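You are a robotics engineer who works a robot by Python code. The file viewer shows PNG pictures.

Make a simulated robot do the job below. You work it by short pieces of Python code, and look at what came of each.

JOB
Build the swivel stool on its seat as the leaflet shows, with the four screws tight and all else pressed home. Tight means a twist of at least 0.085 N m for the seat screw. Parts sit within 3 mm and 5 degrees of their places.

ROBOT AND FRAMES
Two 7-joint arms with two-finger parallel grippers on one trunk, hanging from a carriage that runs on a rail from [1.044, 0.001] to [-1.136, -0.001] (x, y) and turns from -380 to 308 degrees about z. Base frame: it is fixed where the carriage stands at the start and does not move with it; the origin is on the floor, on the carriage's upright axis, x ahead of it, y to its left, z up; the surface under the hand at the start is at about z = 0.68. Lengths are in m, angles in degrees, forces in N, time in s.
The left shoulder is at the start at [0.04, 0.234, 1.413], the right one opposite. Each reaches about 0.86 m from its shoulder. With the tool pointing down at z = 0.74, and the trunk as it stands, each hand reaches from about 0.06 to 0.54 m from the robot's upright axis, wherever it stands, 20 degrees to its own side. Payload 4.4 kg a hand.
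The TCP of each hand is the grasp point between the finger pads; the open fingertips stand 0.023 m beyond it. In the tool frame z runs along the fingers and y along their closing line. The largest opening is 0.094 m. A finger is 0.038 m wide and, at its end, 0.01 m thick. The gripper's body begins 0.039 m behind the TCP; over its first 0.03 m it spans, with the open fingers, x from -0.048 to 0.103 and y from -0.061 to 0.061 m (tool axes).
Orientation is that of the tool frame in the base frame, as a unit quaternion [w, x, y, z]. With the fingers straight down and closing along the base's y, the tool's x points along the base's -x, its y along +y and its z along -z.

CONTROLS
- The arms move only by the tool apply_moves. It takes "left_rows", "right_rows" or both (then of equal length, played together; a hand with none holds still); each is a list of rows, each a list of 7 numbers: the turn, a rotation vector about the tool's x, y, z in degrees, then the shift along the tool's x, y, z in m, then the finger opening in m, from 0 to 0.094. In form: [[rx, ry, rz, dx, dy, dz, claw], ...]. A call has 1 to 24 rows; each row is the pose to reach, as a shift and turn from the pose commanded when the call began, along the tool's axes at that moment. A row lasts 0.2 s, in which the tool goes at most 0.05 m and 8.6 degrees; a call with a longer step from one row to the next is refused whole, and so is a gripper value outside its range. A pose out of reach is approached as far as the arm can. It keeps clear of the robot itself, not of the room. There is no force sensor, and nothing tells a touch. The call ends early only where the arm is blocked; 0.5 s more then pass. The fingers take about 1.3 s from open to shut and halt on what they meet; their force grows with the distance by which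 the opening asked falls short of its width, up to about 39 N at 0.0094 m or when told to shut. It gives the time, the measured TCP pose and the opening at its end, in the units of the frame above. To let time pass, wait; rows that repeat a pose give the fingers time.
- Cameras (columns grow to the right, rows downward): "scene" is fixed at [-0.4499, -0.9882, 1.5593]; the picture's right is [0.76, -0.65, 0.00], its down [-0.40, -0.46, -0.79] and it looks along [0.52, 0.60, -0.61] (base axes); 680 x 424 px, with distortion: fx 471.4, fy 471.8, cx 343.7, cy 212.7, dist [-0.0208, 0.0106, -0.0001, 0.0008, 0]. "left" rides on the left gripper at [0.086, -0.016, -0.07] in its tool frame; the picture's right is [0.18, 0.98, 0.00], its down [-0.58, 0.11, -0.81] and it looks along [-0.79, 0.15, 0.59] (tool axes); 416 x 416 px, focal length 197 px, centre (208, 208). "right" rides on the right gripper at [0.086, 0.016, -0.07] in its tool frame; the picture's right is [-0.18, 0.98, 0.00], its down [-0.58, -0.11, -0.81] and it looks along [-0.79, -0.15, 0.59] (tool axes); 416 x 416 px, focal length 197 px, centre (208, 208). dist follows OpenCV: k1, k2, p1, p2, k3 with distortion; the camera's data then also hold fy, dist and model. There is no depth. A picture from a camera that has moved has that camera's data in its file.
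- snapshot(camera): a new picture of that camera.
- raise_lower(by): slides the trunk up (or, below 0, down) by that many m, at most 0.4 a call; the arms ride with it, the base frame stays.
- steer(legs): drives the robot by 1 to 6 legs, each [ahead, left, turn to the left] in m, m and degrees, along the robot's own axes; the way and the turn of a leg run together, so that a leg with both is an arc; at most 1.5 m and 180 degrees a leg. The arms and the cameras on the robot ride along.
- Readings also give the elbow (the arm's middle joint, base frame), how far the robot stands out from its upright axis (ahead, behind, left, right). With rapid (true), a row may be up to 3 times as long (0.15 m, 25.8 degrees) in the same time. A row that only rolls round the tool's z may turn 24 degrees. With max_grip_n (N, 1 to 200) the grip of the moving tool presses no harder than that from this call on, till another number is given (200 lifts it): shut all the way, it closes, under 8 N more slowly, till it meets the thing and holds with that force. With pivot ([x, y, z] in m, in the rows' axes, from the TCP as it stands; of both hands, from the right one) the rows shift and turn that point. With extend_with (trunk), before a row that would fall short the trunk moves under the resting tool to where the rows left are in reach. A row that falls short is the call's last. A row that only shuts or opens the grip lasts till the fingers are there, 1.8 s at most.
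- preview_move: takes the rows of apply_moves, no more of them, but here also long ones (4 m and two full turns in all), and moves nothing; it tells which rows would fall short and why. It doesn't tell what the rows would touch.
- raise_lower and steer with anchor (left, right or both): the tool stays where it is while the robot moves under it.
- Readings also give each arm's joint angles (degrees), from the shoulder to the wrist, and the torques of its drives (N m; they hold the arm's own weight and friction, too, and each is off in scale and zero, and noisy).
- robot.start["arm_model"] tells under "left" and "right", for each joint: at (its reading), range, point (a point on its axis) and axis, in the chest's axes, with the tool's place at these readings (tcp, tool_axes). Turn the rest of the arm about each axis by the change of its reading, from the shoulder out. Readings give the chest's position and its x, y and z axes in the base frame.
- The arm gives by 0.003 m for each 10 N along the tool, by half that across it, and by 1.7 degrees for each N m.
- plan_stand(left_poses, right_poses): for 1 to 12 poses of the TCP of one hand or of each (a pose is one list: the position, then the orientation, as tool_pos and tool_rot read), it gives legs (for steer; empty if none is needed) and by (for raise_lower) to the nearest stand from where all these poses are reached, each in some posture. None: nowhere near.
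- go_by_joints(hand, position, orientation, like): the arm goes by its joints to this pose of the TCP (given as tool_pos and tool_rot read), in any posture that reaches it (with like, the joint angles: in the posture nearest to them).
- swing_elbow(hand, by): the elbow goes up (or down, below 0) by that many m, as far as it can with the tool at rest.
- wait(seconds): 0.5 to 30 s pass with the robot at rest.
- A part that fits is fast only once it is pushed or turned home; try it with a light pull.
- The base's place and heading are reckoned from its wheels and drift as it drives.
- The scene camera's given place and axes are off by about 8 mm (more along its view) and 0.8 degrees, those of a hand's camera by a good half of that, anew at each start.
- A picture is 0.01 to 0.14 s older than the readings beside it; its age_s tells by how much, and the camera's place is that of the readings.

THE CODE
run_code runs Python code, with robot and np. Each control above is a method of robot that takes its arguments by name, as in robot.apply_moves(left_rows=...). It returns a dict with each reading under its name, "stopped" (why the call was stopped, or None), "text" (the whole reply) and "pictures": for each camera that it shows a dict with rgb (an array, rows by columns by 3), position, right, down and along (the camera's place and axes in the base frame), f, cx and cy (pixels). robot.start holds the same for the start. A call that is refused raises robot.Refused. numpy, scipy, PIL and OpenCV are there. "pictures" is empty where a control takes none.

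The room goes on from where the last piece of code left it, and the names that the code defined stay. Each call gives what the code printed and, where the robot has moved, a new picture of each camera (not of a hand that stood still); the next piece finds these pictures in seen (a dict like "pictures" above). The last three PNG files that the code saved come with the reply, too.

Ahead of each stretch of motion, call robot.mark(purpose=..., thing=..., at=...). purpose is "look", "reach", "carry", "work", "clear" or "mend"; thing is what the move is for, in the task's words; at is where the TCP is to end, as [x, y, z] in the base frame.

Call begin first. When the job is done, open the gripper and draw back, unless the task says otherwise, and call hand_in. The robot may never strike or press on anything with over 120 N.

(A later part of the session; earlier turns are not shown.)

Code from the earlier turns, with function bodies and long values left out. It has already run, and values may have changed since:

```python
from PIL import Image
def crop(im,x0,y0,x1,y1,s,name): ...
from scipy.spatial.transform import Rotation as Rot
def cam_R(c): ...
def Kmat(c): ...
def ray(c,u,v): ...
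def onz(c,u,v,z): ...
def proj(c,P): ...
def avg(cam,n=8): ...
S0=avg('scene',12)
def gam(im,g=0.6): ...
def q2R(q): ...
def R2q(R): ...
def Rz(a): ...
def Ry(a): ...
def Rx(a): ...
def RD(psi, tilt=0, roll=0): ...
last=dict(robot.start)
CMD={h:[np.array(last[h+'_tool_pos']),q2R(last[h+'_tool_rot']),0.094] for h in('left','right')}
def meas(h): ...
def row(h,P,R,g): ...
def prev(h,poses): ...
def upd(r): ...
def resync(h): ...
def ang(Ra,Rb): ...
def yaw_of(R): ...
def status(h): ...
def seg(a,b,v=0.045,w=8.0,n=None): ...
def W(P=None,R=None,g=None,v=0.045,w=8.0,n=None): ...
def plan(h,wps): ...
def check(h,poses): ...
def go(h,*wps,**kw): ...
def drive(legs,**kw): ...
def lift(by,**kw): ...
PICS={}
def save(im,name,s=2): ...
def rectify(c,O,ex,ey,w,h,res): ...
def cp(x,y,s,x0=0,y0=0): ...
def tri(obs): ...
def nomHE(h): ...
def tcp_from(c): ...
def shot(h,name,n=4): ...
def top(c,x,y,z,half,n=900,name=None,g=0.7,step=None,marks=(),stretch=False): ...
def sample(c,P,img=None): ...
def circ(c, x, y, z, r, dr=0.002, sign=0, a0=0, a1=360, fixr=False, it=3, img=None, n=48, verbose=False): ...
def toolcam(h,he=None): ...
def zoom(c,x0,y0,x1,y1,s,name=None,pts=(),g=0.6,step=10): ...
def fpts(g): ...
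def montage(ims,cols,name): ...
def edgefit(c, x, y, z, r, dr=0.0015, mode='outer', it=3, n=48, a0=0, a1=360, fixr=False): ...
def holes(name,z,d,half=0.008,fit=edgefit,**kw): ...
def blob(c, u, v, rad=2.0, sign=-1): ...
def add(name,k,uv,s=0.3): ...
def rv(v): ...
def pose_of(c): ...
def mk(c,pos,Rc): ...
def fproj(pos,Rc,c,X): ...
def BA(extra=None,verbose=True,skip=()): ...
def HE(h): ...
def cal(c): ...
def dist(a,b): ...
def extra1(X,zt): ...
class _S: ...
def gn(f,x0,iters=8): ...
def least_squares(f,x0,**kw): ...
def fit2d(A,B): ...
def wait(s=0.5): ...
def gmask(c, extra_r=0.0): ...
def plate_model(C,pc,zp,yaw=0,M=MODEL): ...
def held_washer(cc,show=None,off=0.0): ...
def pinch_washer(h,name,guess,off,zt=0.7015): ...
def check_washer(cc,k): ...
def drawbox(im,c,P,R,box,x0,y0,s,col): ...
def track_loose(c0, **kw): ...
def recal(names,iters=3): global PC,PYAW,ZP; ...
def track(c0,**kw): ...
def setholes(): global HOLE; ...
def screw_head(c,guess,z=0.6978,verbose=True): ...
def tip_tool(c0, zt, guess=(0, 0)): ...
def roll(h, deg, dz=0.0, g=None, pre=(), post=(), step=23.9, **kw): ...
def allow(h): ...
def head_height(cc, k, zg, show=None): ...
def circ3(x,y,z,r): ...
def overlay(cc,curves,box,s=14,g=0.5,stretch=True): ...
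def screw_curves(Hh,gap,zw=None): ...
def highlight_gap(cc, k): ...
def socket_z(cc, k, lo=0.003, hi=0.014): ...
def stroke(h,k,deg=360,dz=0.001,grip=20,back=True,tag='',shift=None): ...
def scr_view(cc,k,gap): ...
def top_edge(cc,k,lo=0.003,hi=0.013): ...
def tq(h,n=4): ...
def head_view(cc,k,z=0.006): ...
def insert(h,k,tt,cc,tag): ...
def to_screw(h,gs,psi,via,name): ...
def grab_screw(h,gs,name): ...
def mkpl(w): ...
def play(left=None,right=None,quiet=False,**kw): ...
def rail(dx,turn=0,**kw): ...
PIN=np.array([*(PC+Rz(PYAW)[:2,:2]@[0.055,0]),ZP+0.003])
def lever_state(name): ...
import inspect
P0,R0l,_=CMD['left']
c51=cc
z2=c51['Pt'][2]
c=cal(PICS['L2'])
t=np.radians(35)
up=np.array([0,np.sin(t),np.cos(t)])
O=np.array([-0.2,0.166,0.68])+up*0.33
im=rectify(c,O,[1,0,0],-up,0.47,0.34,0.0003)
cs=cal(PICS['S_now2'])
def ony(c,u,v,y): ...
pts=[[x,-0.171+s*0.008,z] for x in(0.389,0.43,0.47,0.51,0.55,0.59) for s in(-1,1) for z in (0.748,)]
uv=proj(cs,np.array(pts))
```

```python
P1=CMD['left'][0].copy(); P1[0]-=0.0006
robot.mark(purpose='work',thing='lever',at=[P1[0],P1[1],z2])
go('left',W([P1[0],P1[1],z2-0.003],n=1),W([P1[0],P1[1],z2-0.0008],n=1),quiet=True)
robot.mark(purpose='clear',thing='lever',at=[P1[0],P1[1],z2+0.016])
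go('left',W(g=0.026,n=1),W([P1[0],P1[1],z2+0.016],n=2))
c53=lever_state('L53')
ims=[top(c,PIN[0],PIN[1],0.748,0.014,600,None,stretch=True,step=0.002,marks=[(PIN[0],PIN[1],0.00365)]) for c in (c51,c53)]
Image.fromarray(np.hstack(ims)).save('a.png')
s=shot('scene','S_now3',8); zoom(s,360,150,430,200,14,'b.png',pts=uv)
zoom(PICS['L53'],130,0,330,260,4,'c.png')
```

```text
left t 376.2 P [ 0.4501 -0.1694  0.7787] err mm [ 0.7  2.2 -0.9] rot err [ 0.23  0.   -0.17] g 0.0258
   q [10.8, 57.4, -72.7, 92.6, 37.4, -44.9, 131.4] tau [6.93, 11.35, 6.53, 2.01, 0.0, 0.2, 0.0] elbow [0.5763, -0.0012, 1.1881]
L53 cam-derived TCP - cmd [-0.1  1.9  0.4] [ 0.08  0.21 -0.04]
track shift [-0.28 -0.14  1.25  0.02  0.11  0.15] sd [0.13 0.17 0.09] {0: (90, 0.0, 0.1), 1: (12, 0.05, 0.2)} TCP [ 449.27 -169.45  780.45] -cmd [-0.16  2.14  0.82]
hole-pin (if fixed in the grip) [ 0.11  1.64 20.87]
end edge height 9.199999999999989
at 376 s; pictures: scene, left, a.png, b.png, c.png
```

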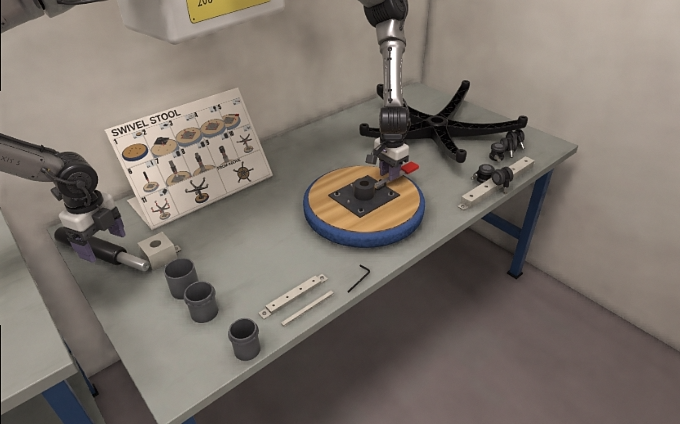

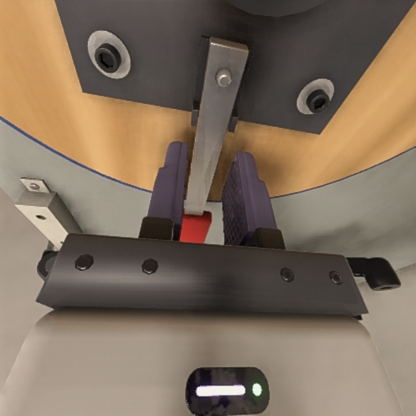

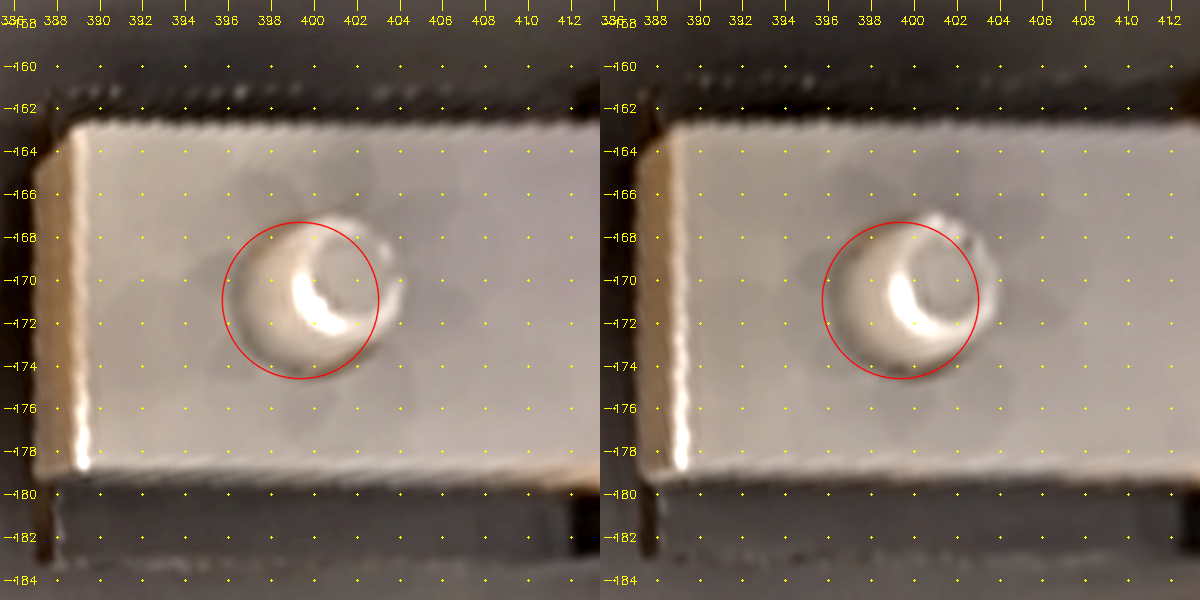

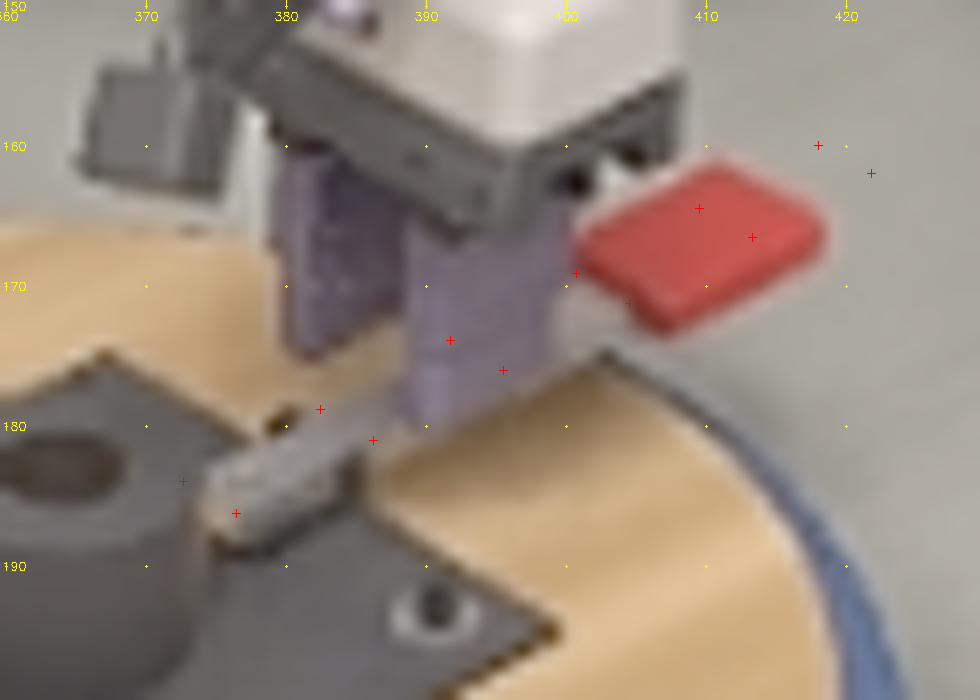

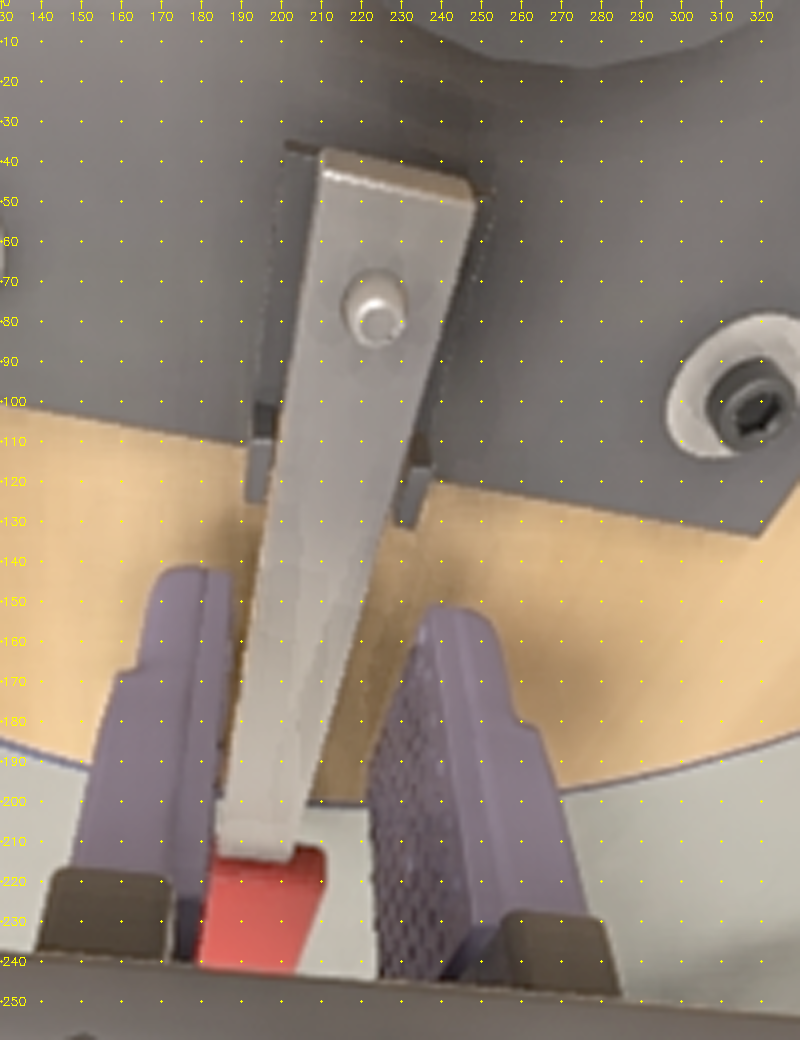

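```python
P1=np.array([0.4480,-0.1722,0.7718])
robot.mark(purpose='work',thing='lever',at=list(P1))
go('left',W(g=0.0,n=1),W(P1+[0,0,0.001],n=1),W(P1+[0,0,-0.020],n=4))
c54=lever_state('L54')
ims=[top(c,PIN[0],PIN[1],0.748,0.014,600,None,stretch=True,step=0.002,marks=[(PIN[0],PIN[1],0.00365)]) for c in (c53,c54)]
Image.fromarray(np.hstack(ims)).save('a.png')
s=shot('scene','S_now3',8); zoom(s,360,150,430,200,14,'b.png',pts=uv)
zoom(PICS['L54'],130,0,330,260,4,'c.png')
```

```text
STOPPED t: 378.6
left_tool_pos: [0.4466, -0.1734, 0.7732]
left_tool_rot: [-0.001, 0.002, 1.0, 0.002]
left_gripper_width: 0.0002
left_joint angles: [10.5, 56.1, -71.9, 91.3, 37.4, -45.1, 130.7]
left_joint torques: [6.41, 10.96, 6.21, 1.43, -0.06, 0.1, -0.04]
left_elbow: [0.5724, -0.0032, 1.1842]
right_tool_pos: [-0.3331, -0.068, 0.8914]
right_tool_rot: [0.001, 0.528, 0.849, 0.0]
right_gripper_width: 0.075
right_joint angles: [-39.6, 74.0, -51.1, 124.2, -2.5, -46.4, 65.4]
right_joint torques: [-3.41, 10.63, -0.44, 4.81, -0.03, -0.22, -0.03]
right_elbow: [-0.548, -0.0756, 1.2996]
left joints allow a turn about the tool's z of: [360.0, -130.0]
trunk travel left (down, up): [-0.55, 0.22]
robot x, y, heading: [0.034, -0.0025, -80.1]
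stands out: [0.299, 0.111, 0.605, 0.665]
chest position: [0.0348, -0.0003, 1.411]
chest axes: [[0.1706, -0.9853, 0.0], [0.9853, 0.1706, 0.0001], [-0.0001, 0.0, 1.0]]
stopped in row 6 (left hand): the arm was blocked; the commanded pose is now the measured one
L54 cam-derived TCP - cmd [-1.7  0.9 -0.3] [-0.01  0.05  0.22]
track shift [-0.02 -0.4   0.43  0.14  0.13  0.24] sd [0.11 0.2  0.09] {0: (91, 0.01, 0.09), 1: (20, 0.1, 0.2)} TCP [ 445.51 -172.85  773.33] -cmd [-1.09  0.55  0.13]
hole-pin (if fixed in the grip) [-3.67 -1.72 13.81]
end edge height 9.399999999999988
at 379 s; pictures: scene, left, a.png, b.png, c.png
```

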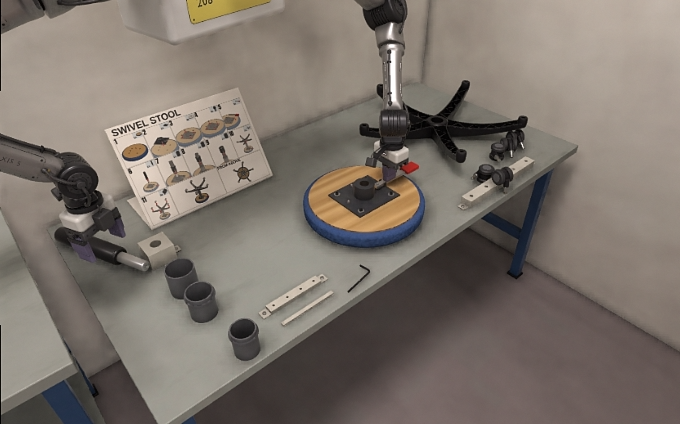

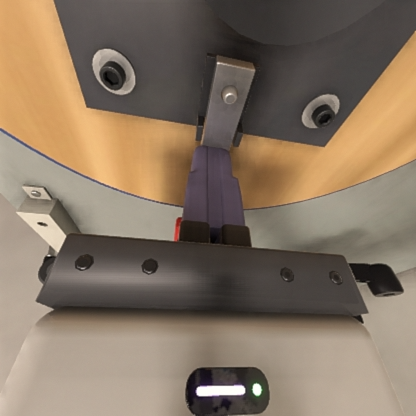

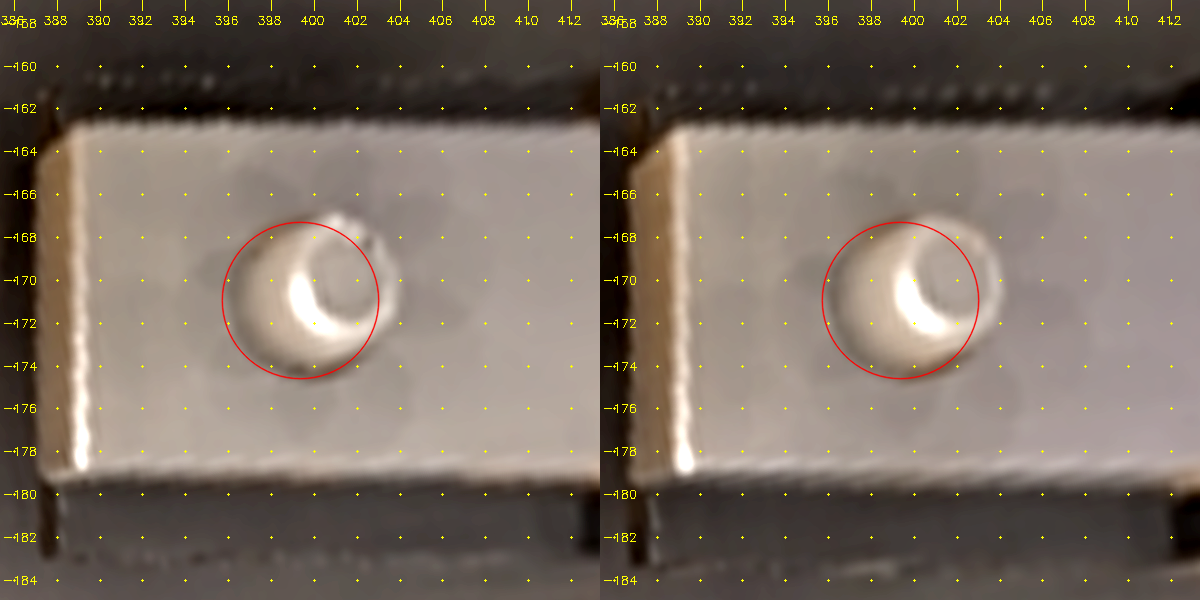

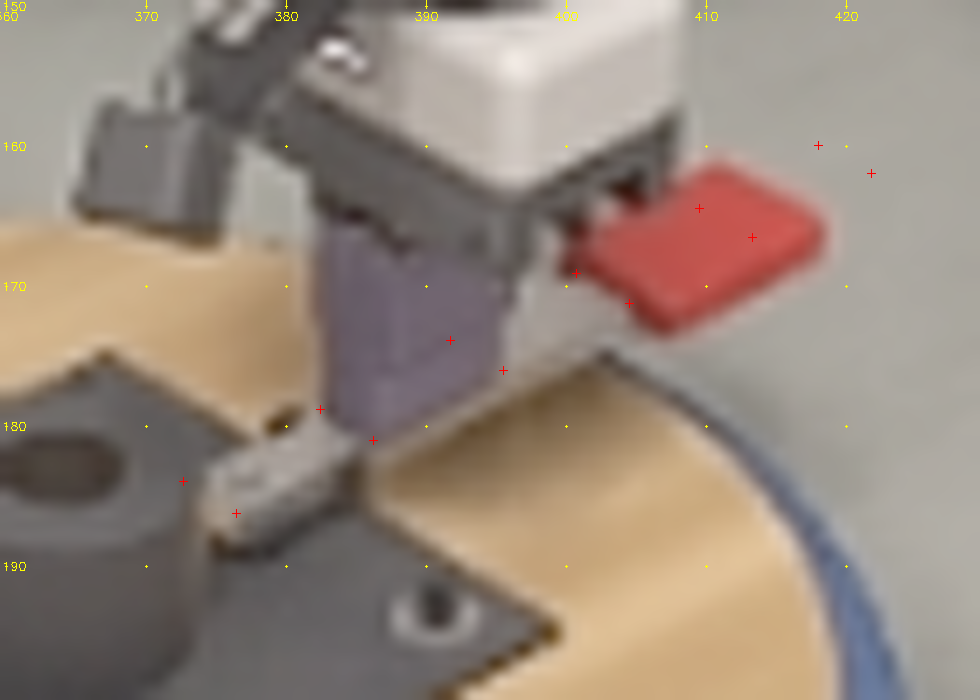

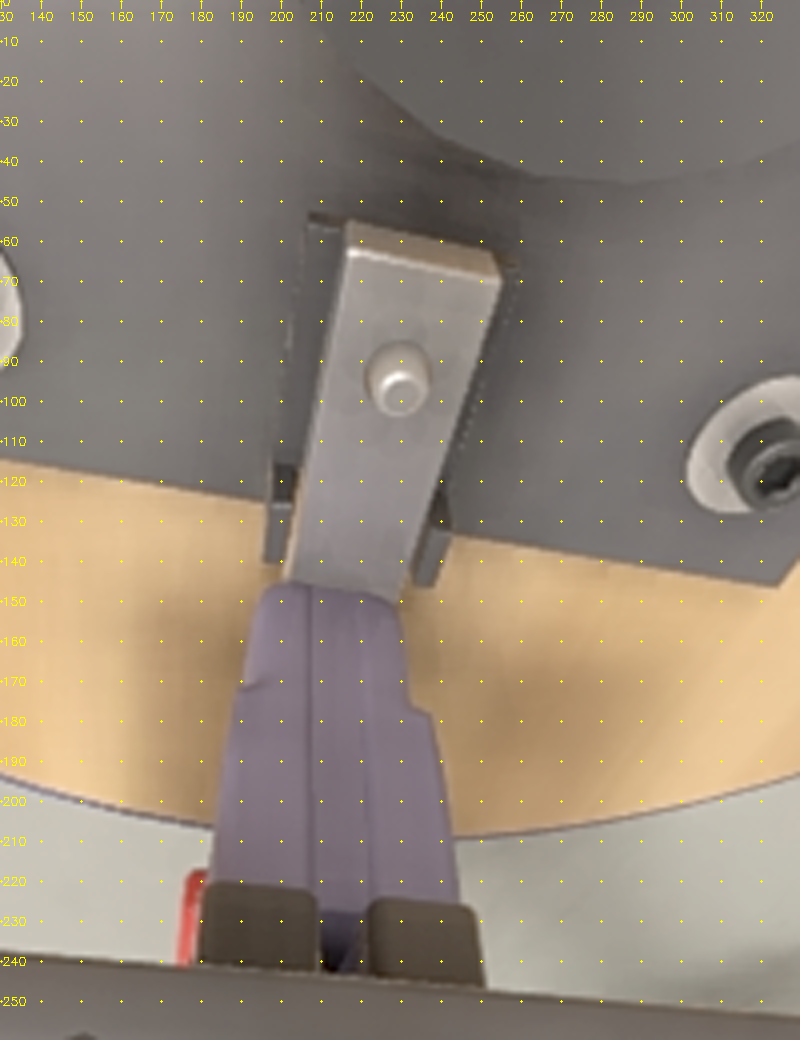

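```python
Rl=R0l.copy()
Pg=np.array([0.4497,-0.1720,0.7660])
robot.mark(purpose='reach',thing='lever',at=list(Pg))
go('left',W([0.4485,-0.1722,0.7745],Rl,0.026,n=1),W(g=0.026,n=1),W(Pg,n=2),quiet=True)
c55=lever_state('L55')
d=np.array([0,-0.17094,0])-c55['Pt']; print('dy',d[1]*1000)
Pg2=CMD['left'][0].copy()
if abs(d[1])>0.0008: Pg2[1]+=0.6*d[1]
go('left',W(Pg2,g=0.012,n=1),W(g=0.0,n=1),quiet=True)
c56=lever_state('L56')
robot.mark(purpose='work',thing='lever',at=list(Pg2+[0,0,0.0015]))
go('left',W(Pg2+[0,0,0.0015],n=2))
c57=lever_state('L57')
ims=[top(c,PIN[0],PIN[1],0.748,0.014,500,None,stretch=True,step=0.002,marks=[(PIN[0],PIN[1],0.00365)]) for c in (c55,c56,c57)]
Image.fromarray(np.hstack(ims)).save('a.png')
```

```text
L55 cam-derived TCP - cmd [-1.   0.9 -0.6] [ 0.19  0.1  -0.15]
track shift [ 0.49 -0.39  0.46  0.09  0.24  0.31] sd [0.1  0.21 0.09] {0: (85, -0.01, 0.1), 1: (16, 0.05, 0.34)} TCP [ 448.52 -171.43  765.18] -cmd [-1.18  0.57 -0.82]
hole-pin (if fixed in the grip) [-0.67 -0.35  5.68]
end edge height 9.499999999999988
dy 0.4914269988686437
L56 cam-derived TCP - cmd [-0.7  1.5 -0.4] [0.16 0.18 0.05]
track shift [ 0.04 -0.52 -0.04  0.13  0.14  0.26] sd [0.11 0.21 0.08] {0: (85, 0.0, 0.1), 1: (18, 0.02, 0.4)} TCP [ 449.33 -171.16  765.54] -cmd [-0.37  0.84 -0.46]
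hole-pin (if fixed in the grip) [ 0.15 -0.23  6.03]
end edge height 9.499999999999988
left t 381.6 P [ 0.4501 -0.1718  0.7659] err mm [ 0.4  0.2 -1.6] rot err [ 0.11  0.11 -0.06] g 0.0149
   q [10.2, 55.3, -71.9, 89.2, 37.6, -43.8, 129.9] tau [6.19, 12.07, 5.86, 4.01, 0.56, 0.17, -0.09] elbow [0.5699, -0.0023, 1.1788]
L57 cam-derived TCP - cmd [-0.8  1.5 -1.8] [0.15 0.11 0.05]
track shift [-0.11 -0.33 -0.05  0.05  0.07  0.21] sd [0.13 0.26 0.08] {0: (85, 0.0, 0.1), 1: (18, -0.06, 0.43)} TCP [ 449.27 -171.09  765.65] -cmd [-0.43  0.91 -1.85]
hole-pin (if fixed in the grip) [ 0.12 -0.15  6.05]
end edge height 9.399999999999988
at 382 s; pictures: scene, left, a.png
```

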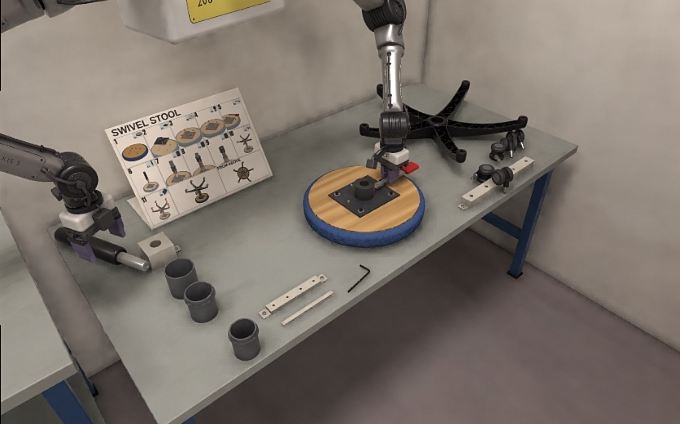

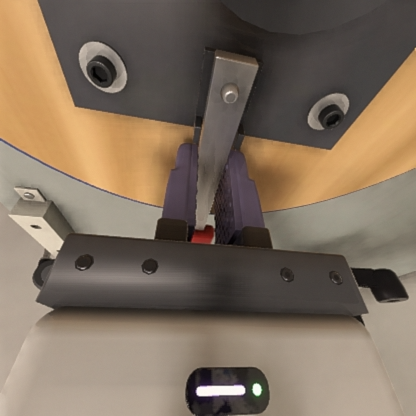

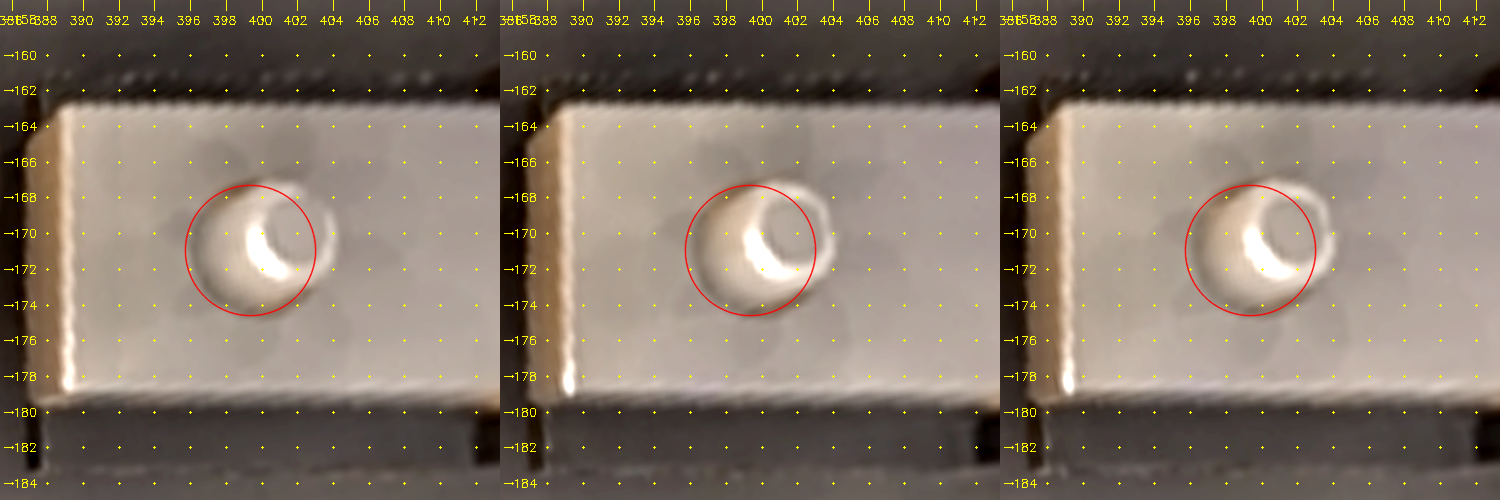

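```python
zoom(S0,30,190,200,300,8,'a.png')
zoom(PICS['S_now3'],30,190,200,300,8,'b.png')
cr=shot('right','R_now',8); zoom(cr,0,0,416,416,2,'c.png',step=50)
```

```text
R_now cam-derived TCP - cmd [-0.   0.8 -0.1] [ 0.07 -0.09 -0.07]
at 382 s; pictures: a.png, b.png, c.png
```

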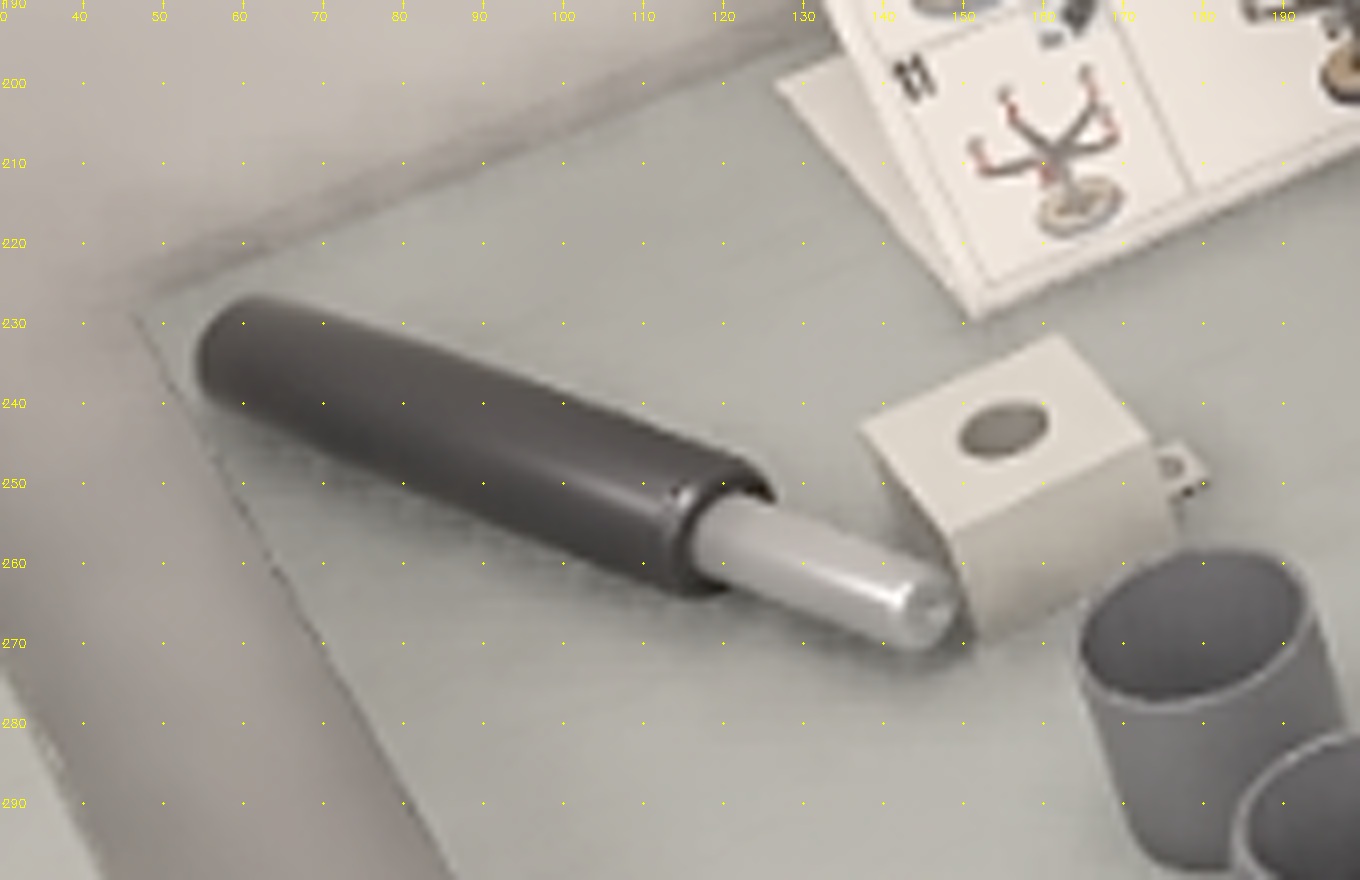

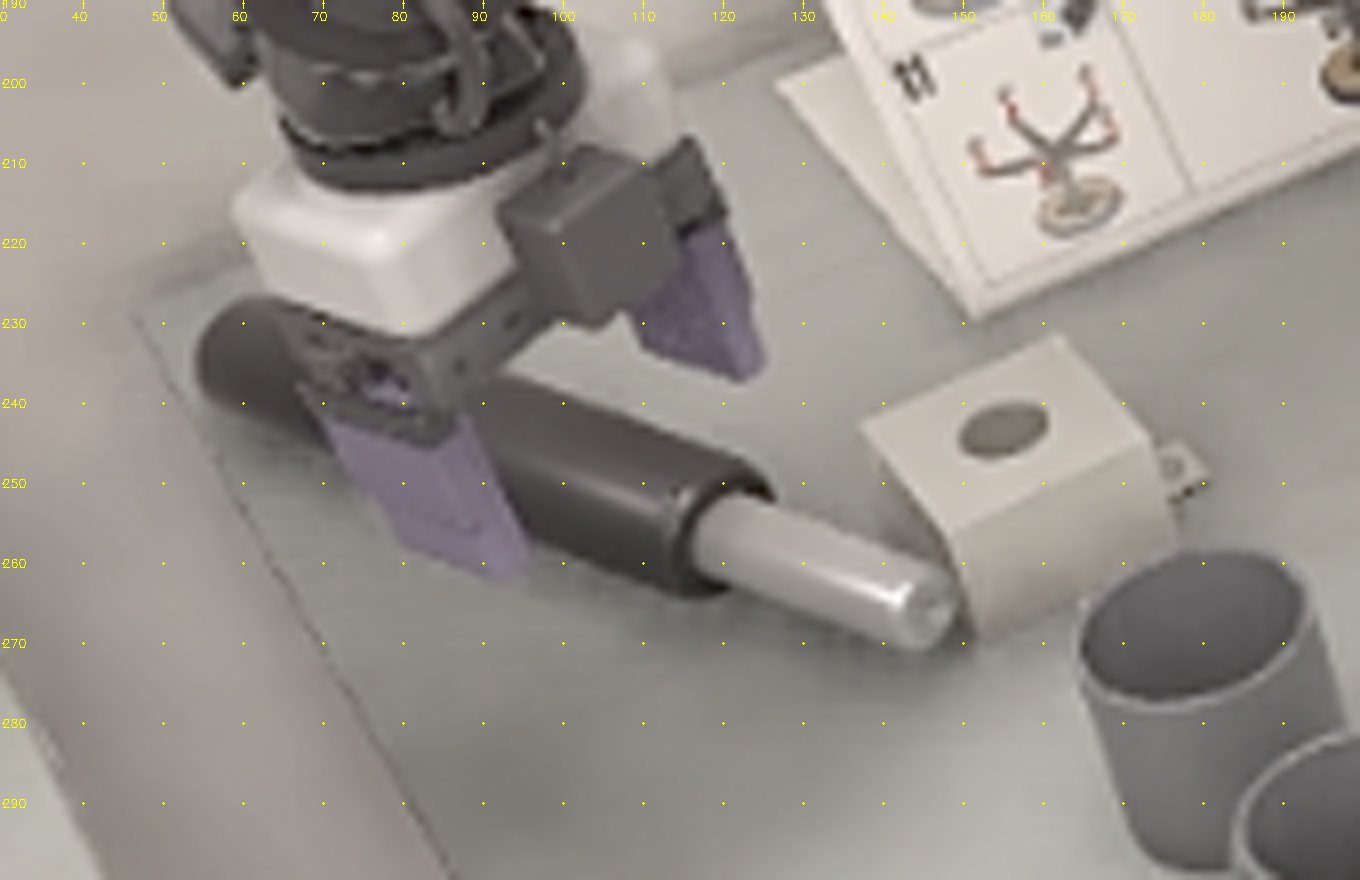

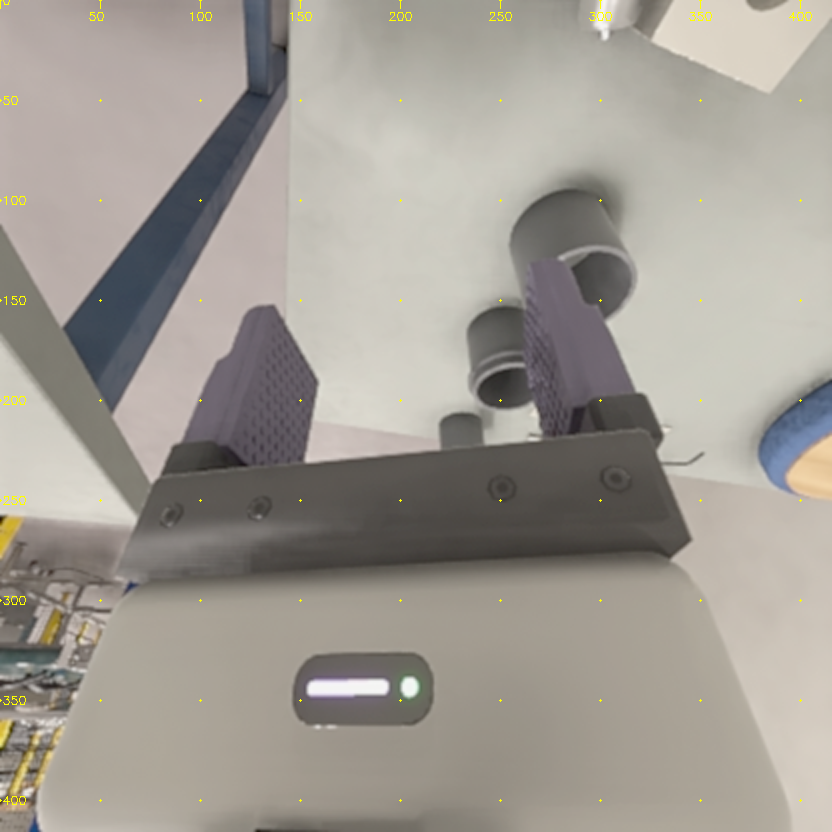

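```python
from scipy.optimize import least_squares
cs=cal(PICS['S_now3']); crc=cal(PICS['R_now'])
tip=tri([(cs,(146.3,265.5)),(crc,(302,17))]); print('tip',tip)
ZT=0.6795
def linedist(c,uv,A,a):
    d=ray(c,*uv); n=np.cross(d,a); n/=np.linalg.norm(n); return (A-c['position'])@n
topE=[(80,231.4),(90,235.1),(100,238.8),(110,242.4),(120,246.2)]; botE=[(80,248.6),(90,253.0),(100,257.4),(110,261.9)]
def res(p):
    A=np.array([p[0],0.1,ZT+p[2]]); a=np.array([np.cos(p[1]),np.sin(p[1]),0])
    return [abs(linedist(cs,u,A,a))-p[2] for u in topE+botE]
r=least_squares(res,[-0.29,np.radians(-64),0.025]); print(r.x,np.degrees(r.x[1]),np.round(r.fun*1000,2))
A=np.array([r.x[0],0.1,ZT+r.x[2]]); a=np.array([np.cos(r.x[1]),np.sin(r.x[1]),0])
def ring(C,a,r,n=48):
    e1=np.cross(a,[0.01,0.02,1.0]) if abs(a[2])<0.9 else np.cross(a,[1,0,0.]); e1/=np.linalg.norm(e1); e2=np.cross(a,e1); t=np.linspace(0,2*np.pi,n)
    return C+r*(np.cos(t)[:,None]*e1+np.sin(t)[:,None]*e2)
tp=tip[0] if isinstance(tip,tuple) else tip
st=(tp-A)@a; print('s tip',st,'off axis',tp-A-st*a)
S0c=cal(S0)
im=overlay(S0c,[ring(A+a*(st-s),a,rr) for s,rr in[(0,0.003),(0.005,0.0125),(0.09,0.014),(0.09,r.x[2]),(0.26,r.x[2]),(0.30,0.023)]],(30,200,170,290),9)
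Image.fromarray(np.array(im)).save('a.png')
```

```text
tip (array([-0.25420387, -0.00132871,  0.71060196]), [array([-0.2,  0.2]), array([0.6, 0.2])])
[-0.29374598 -1.16088712  0.02246164] -66.51393222671989 [-0.92 -0.47 -0.04  0.63  0.8  -1.27 -0.45  0.35  1.37]
s tip 0.10869290167621373 off axis [-0.00377484 -0.00164026  0.00864032]
at 382 s; pictures: a.png
```

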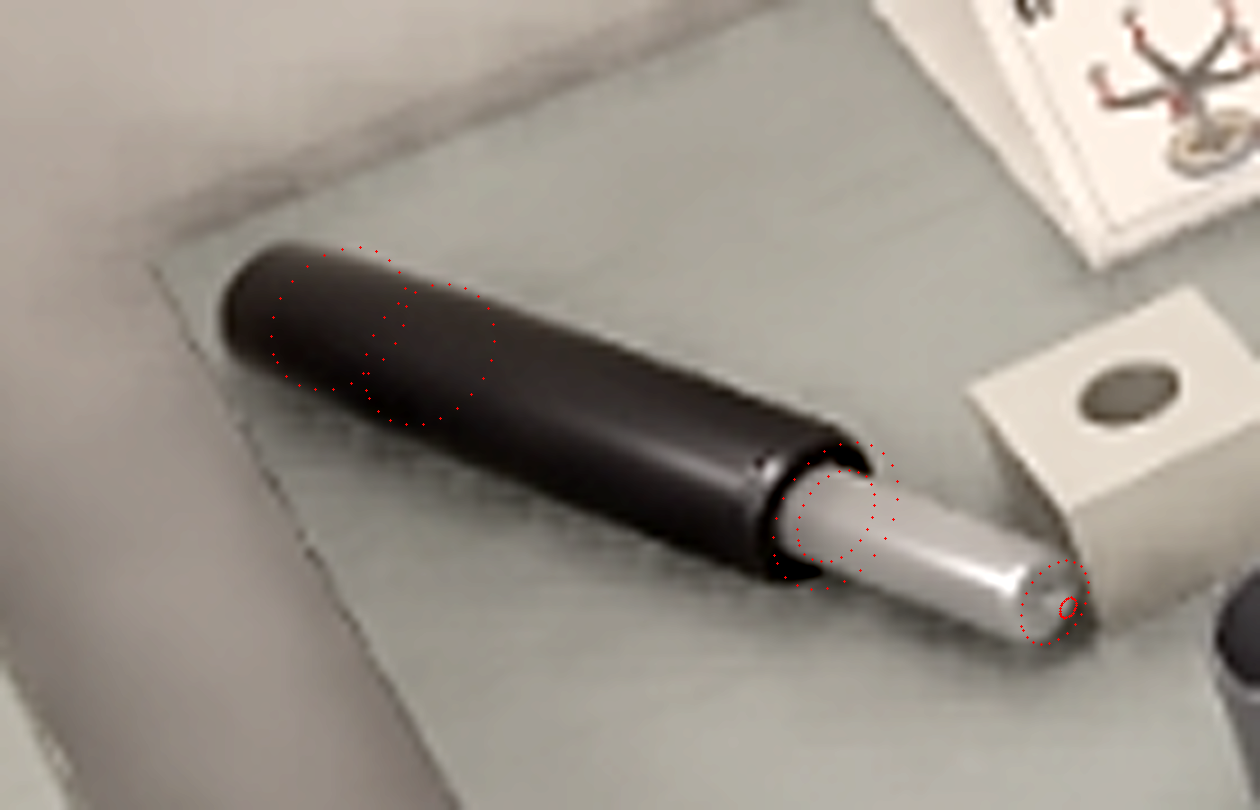

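```python
am=robot.start['arm_model']
for h in('left','right'):
    print(h); 
    for k,v in am[h].items(): print('  ',k,v)
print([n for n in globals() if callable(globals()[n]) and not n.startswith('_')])
zoom(PICS['S1'],350,70,560,220,6,'a.png')
zoom(S0,0,0,680,424,2,'b.png',step=50)
zoom(PICS['S1'],0,0,680,424,2,'c.png',step=50)
```

```text
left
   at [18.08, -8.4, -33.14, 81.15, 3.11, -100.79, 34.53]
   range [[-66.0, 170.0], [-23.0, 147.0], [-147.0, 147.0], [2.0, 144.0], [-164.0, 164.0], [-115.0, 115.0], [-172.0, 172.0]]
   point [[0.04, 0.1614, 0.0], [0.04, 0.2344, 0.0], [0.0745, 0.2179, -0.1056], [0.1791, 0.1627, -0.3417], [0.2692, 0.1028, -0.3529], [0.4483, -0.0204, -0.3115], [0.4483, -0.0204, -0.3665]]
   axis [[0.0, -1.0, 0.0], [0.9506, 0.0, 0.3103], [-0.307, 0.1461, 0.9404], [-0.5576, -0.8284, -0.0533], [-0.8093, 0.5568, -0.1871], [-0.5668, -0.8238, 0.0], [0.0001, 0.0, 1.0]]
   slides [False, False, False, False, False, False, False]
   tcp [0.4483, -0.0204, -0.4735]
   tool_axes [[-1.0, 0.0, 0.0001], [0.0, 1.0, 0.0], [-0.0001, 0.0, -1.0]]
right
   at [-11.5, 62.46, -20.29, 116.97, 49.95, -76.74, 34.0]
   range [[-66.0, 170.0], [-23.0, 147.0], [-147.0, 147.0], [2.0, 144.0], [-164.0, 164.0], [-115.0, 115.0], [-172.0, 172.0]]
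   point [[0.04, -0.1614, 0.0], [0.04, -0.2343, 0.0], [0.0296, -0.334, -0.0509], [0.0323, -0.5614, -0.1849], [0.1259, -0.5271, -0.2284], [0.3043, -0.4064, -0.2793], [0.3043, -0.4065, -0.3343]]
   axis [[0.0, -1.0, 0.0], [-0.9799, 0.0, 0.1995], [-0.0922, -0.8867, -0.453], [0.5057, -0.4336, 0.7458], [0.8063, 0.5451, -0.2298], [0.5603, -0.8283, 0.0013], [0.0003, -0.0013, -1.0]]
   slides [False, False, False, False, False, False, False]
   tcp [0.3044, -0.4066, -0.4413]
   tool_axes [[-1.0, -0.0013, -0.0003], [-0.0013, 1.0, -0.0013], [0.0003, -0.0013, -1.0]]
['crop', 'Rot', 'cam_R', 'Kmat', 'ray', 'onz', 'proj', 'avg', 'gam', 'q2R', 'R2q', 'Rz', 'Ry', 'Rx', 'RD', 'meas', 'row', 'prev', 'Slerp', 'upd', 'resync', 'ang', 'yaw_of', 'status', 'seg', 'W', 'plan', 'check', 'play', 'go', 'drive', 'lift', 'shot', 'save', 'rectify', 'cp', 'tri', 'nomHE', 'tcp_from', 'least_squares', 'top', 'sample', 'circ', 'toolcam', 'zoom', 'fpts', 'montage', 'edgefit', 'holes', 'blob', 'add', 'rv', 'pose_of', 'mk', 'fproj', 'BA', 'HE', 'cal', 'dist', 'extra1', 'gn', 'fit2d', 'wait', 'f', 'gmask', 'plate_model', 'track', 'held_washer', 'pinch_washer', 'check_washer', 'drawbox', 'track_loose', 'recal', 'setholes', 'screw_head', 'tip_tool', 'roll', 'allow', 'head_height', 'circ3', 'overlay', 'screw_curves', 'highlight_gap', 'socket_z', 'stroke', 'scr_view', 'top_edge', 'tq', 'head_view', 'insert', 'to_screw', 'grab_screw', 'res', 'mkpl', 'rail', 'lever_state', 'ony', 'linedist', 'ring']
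at 382 s; pictures: a.png, b.png, c.png
```

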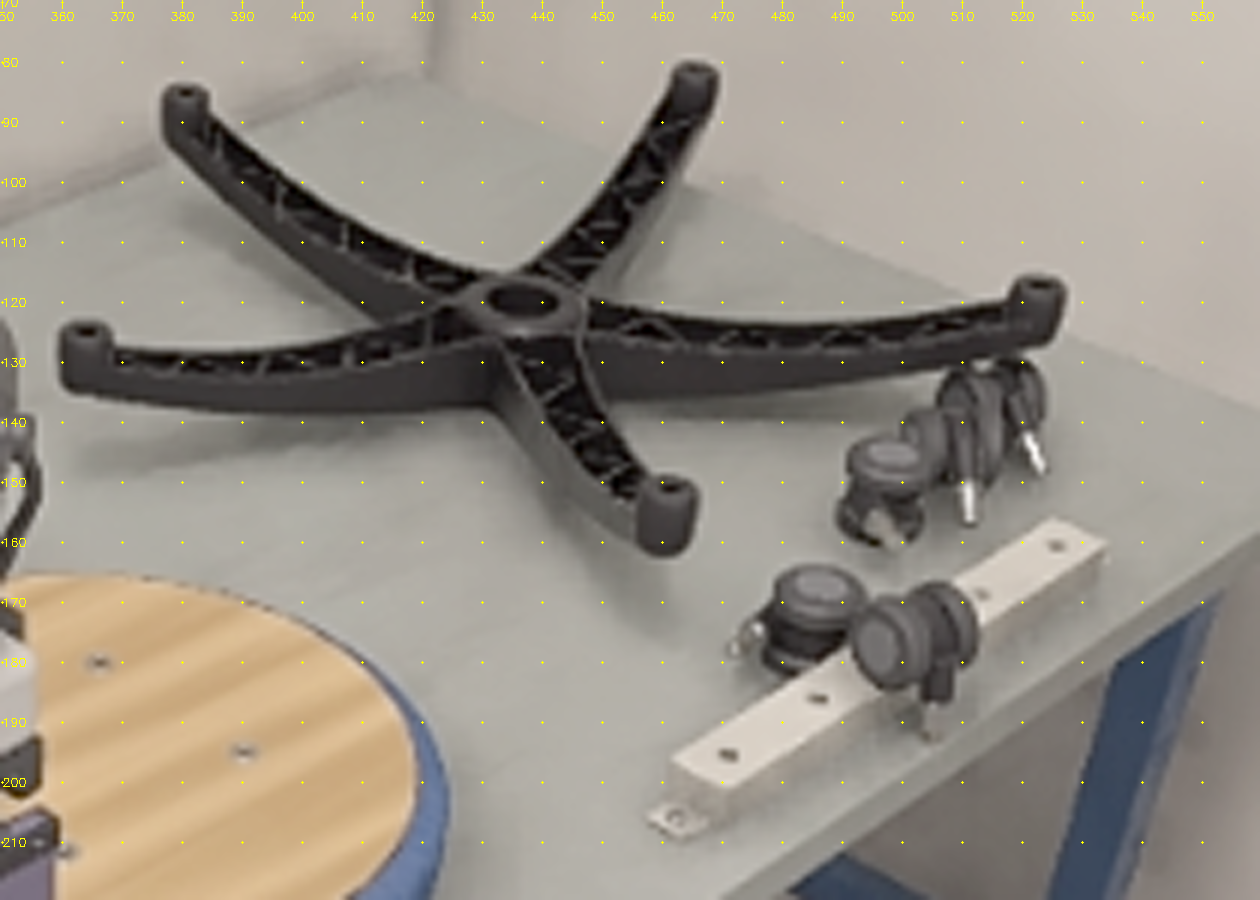

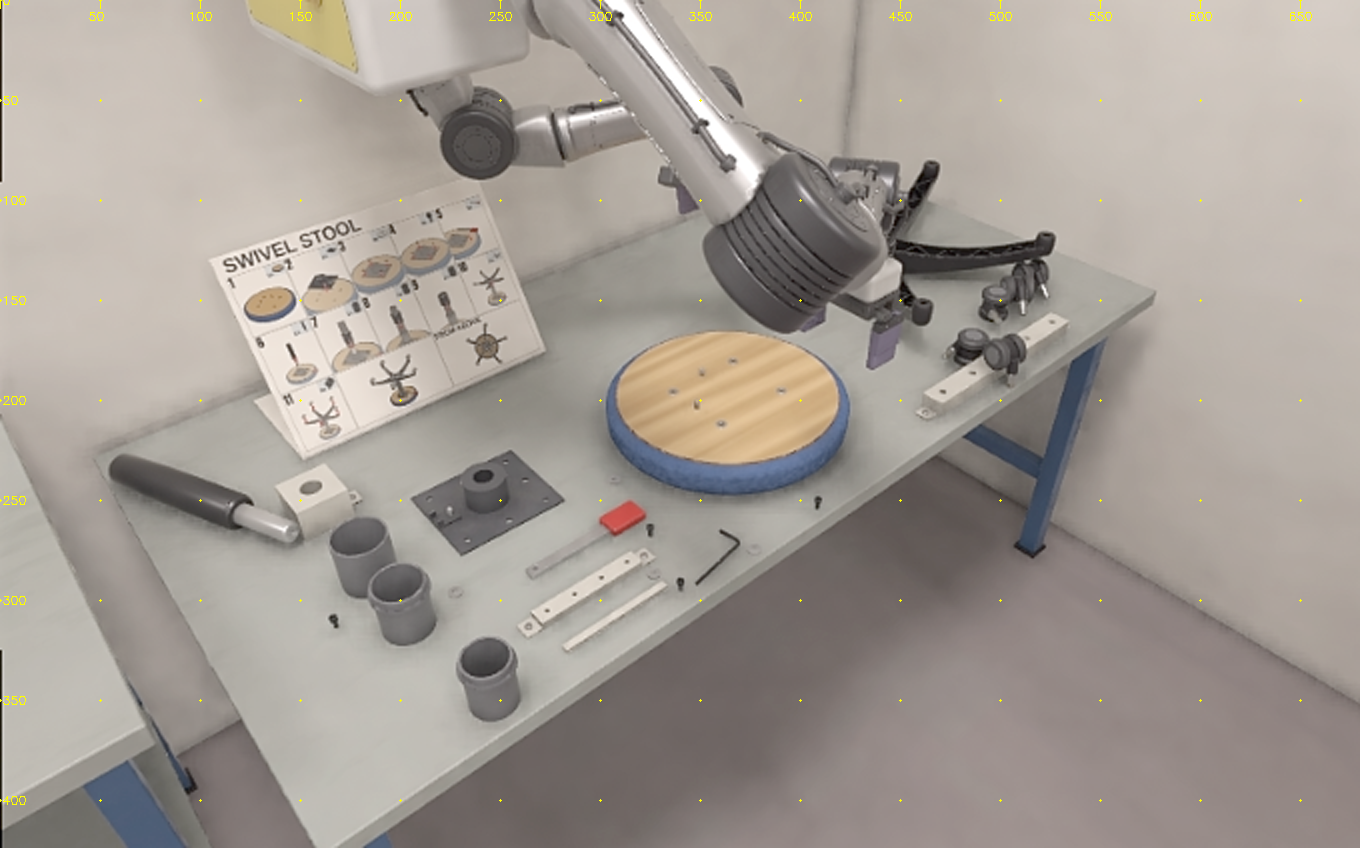

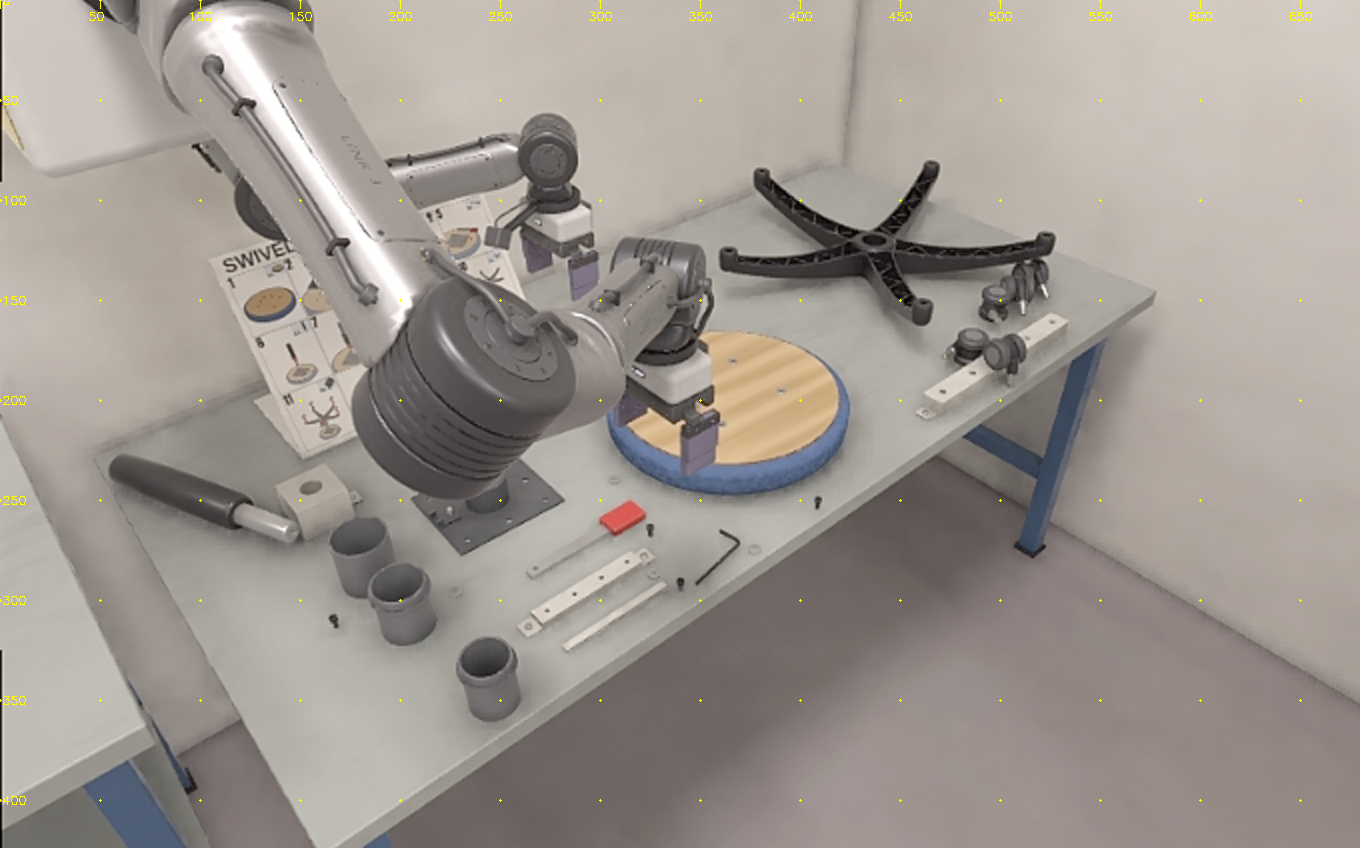

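```python
S1c=cal(PICS['S1'])
dx=PICS['L0']['P'][0]-PICS['L1']['P'][0]
S1s=dict(S1c); S1s['position']=S1c['position']+[dx,0,0]
print('trunk corner',tri([(S0c,(186,47)),(S1s,(24,88))]))
print('front corner at that z', onz(S0c,262,27,1.21), onz(S0c,124,14,1.21))
def fk(h,q):
    m=am[h]; T=np.eye(4); pts=[];axs=[]
    for i in range(7):
        p=np.array(m['point'][i]); a_=np.array(m['axis'][i]); a_=a_/np.linalg.norm(a_)
        pts.append(T[:3,:3]@p+T[:3,3]); axs.append(T[:3,:3]@a_)
        R=Rot.from_rotvec(a_*np.radians(q[i]-m['at'][i])).as_matrix(); Ti=np.eye(4); Ti[:3,:3]=R; Ti[:3,3]=p-R@p; T=T@Ti
    return T[:3,:3]@np.array(m['tcp'])+T[:3,3], T[:3,:3]@np.array(m['tool_axes']).T, np.array(pts), np.array(axs)
def chest(x=None,hd=None,z=None):
    C=np.array(last['chest position'],float); h0=last['robot x, y, heading'][2]
    if x is not None: C[0]=x
    if z is not None: C[2]=z
    return C,Rz(h0 if hd is None else hd)
def ik(h,P,R,q0,ch=None,qref=None,it=60,kn=0.0):
    C,Rc=ch or chest(); Pl=Rc.T@(np.array(P)-C); Rl_=Rc.T@R; q=np.array(q0,float); rg=np.array(am[h]['range'])
    for k in range(it):
        p,r,pts,axs=fk(h,q); e=np.r_[Pl-p,0.2*Rot.from_matrix(Rl_@r.T).as_rotvec()]
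        J=np.vstack([np.cross(axs,p-pts).T,0.2*axs.T]); Ji=J.T@np.linalg.inv(J@J.T+1e-4*np.eye(6)); dq=Ji@e
        if qref is not None and k<it-10: dq+=(np.eye(7)-Ji@J)@np.radians(np.array(qref)-q)*kn
        dq*=min(1,0.2/(np.abs(dq).max()+1e-9)); q=np.clip(q+np.degrees(dq),rg[:,0]+2,rg[:,1]-2)
        if qref is None and np.abs(e).max()<1e-4: break
    p,r,pts,axs=fk(h,q); err=np.linalg.norm(np.r_[Pl-p,0.2*Rot.from_matrix(Rl_@r.T).as_rotvec()])
    return q,err,C+pts@Rc.T
def ikpath(h,poses,ch=None,q0=None,show=6):
    q=np.array(last[h+'_joint angles'] if q0 is None else q0,float); out=[]
    for P,R,g in poses:
        q,e,pts=ik(h,P,R,q,ch); out.append((q.copy(),e,pts))
    for i in np.unique(np.linspace(0,len(out)-1,show).round().astype(int)) if show else []:
        q,e,pts=out[i]; print(i,'P',np.round(poses[i][0],3),'q',q.round(0),'err %.3f'%e,'elbow',pts[3].round(2),'wrist',pts[5].round(2))
    return out
for h in('left','right'):
    p,r,pts,_=fk(h,last[h+'_joint angles']); C,Rc=chest(); print(h,(C+Rc@p).round(4),last[h+'_tool_pos'],(C+Rc@pts[3]).round(3),last[h+'_elbow'])
```

```text
trunk corner (array([-0.07987925, -0.13401123,  1.25940693]), [array([-0.1, -0.3]), array([0.2, 0.4])])
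front corner at that z [0.17583216 0.01135007 1.21      ] [-0.02467855  0.35831338  1.21      ]
left [ 0.4494 -0.1718  0.7652] [0.4501, -0.1718, 0.7659] [ 0.569 -0.001  1.179] [0.5699, -0.0023, 1.1788]
right [-0.334  -0.0686  0.8918] [-0.3333, -0.0682, 0.8916] [-0.548 -0.077  1.301] [-0.5492, -0.074, 1.299]
at 382 s; pictures: none, as the robot has not moved
```

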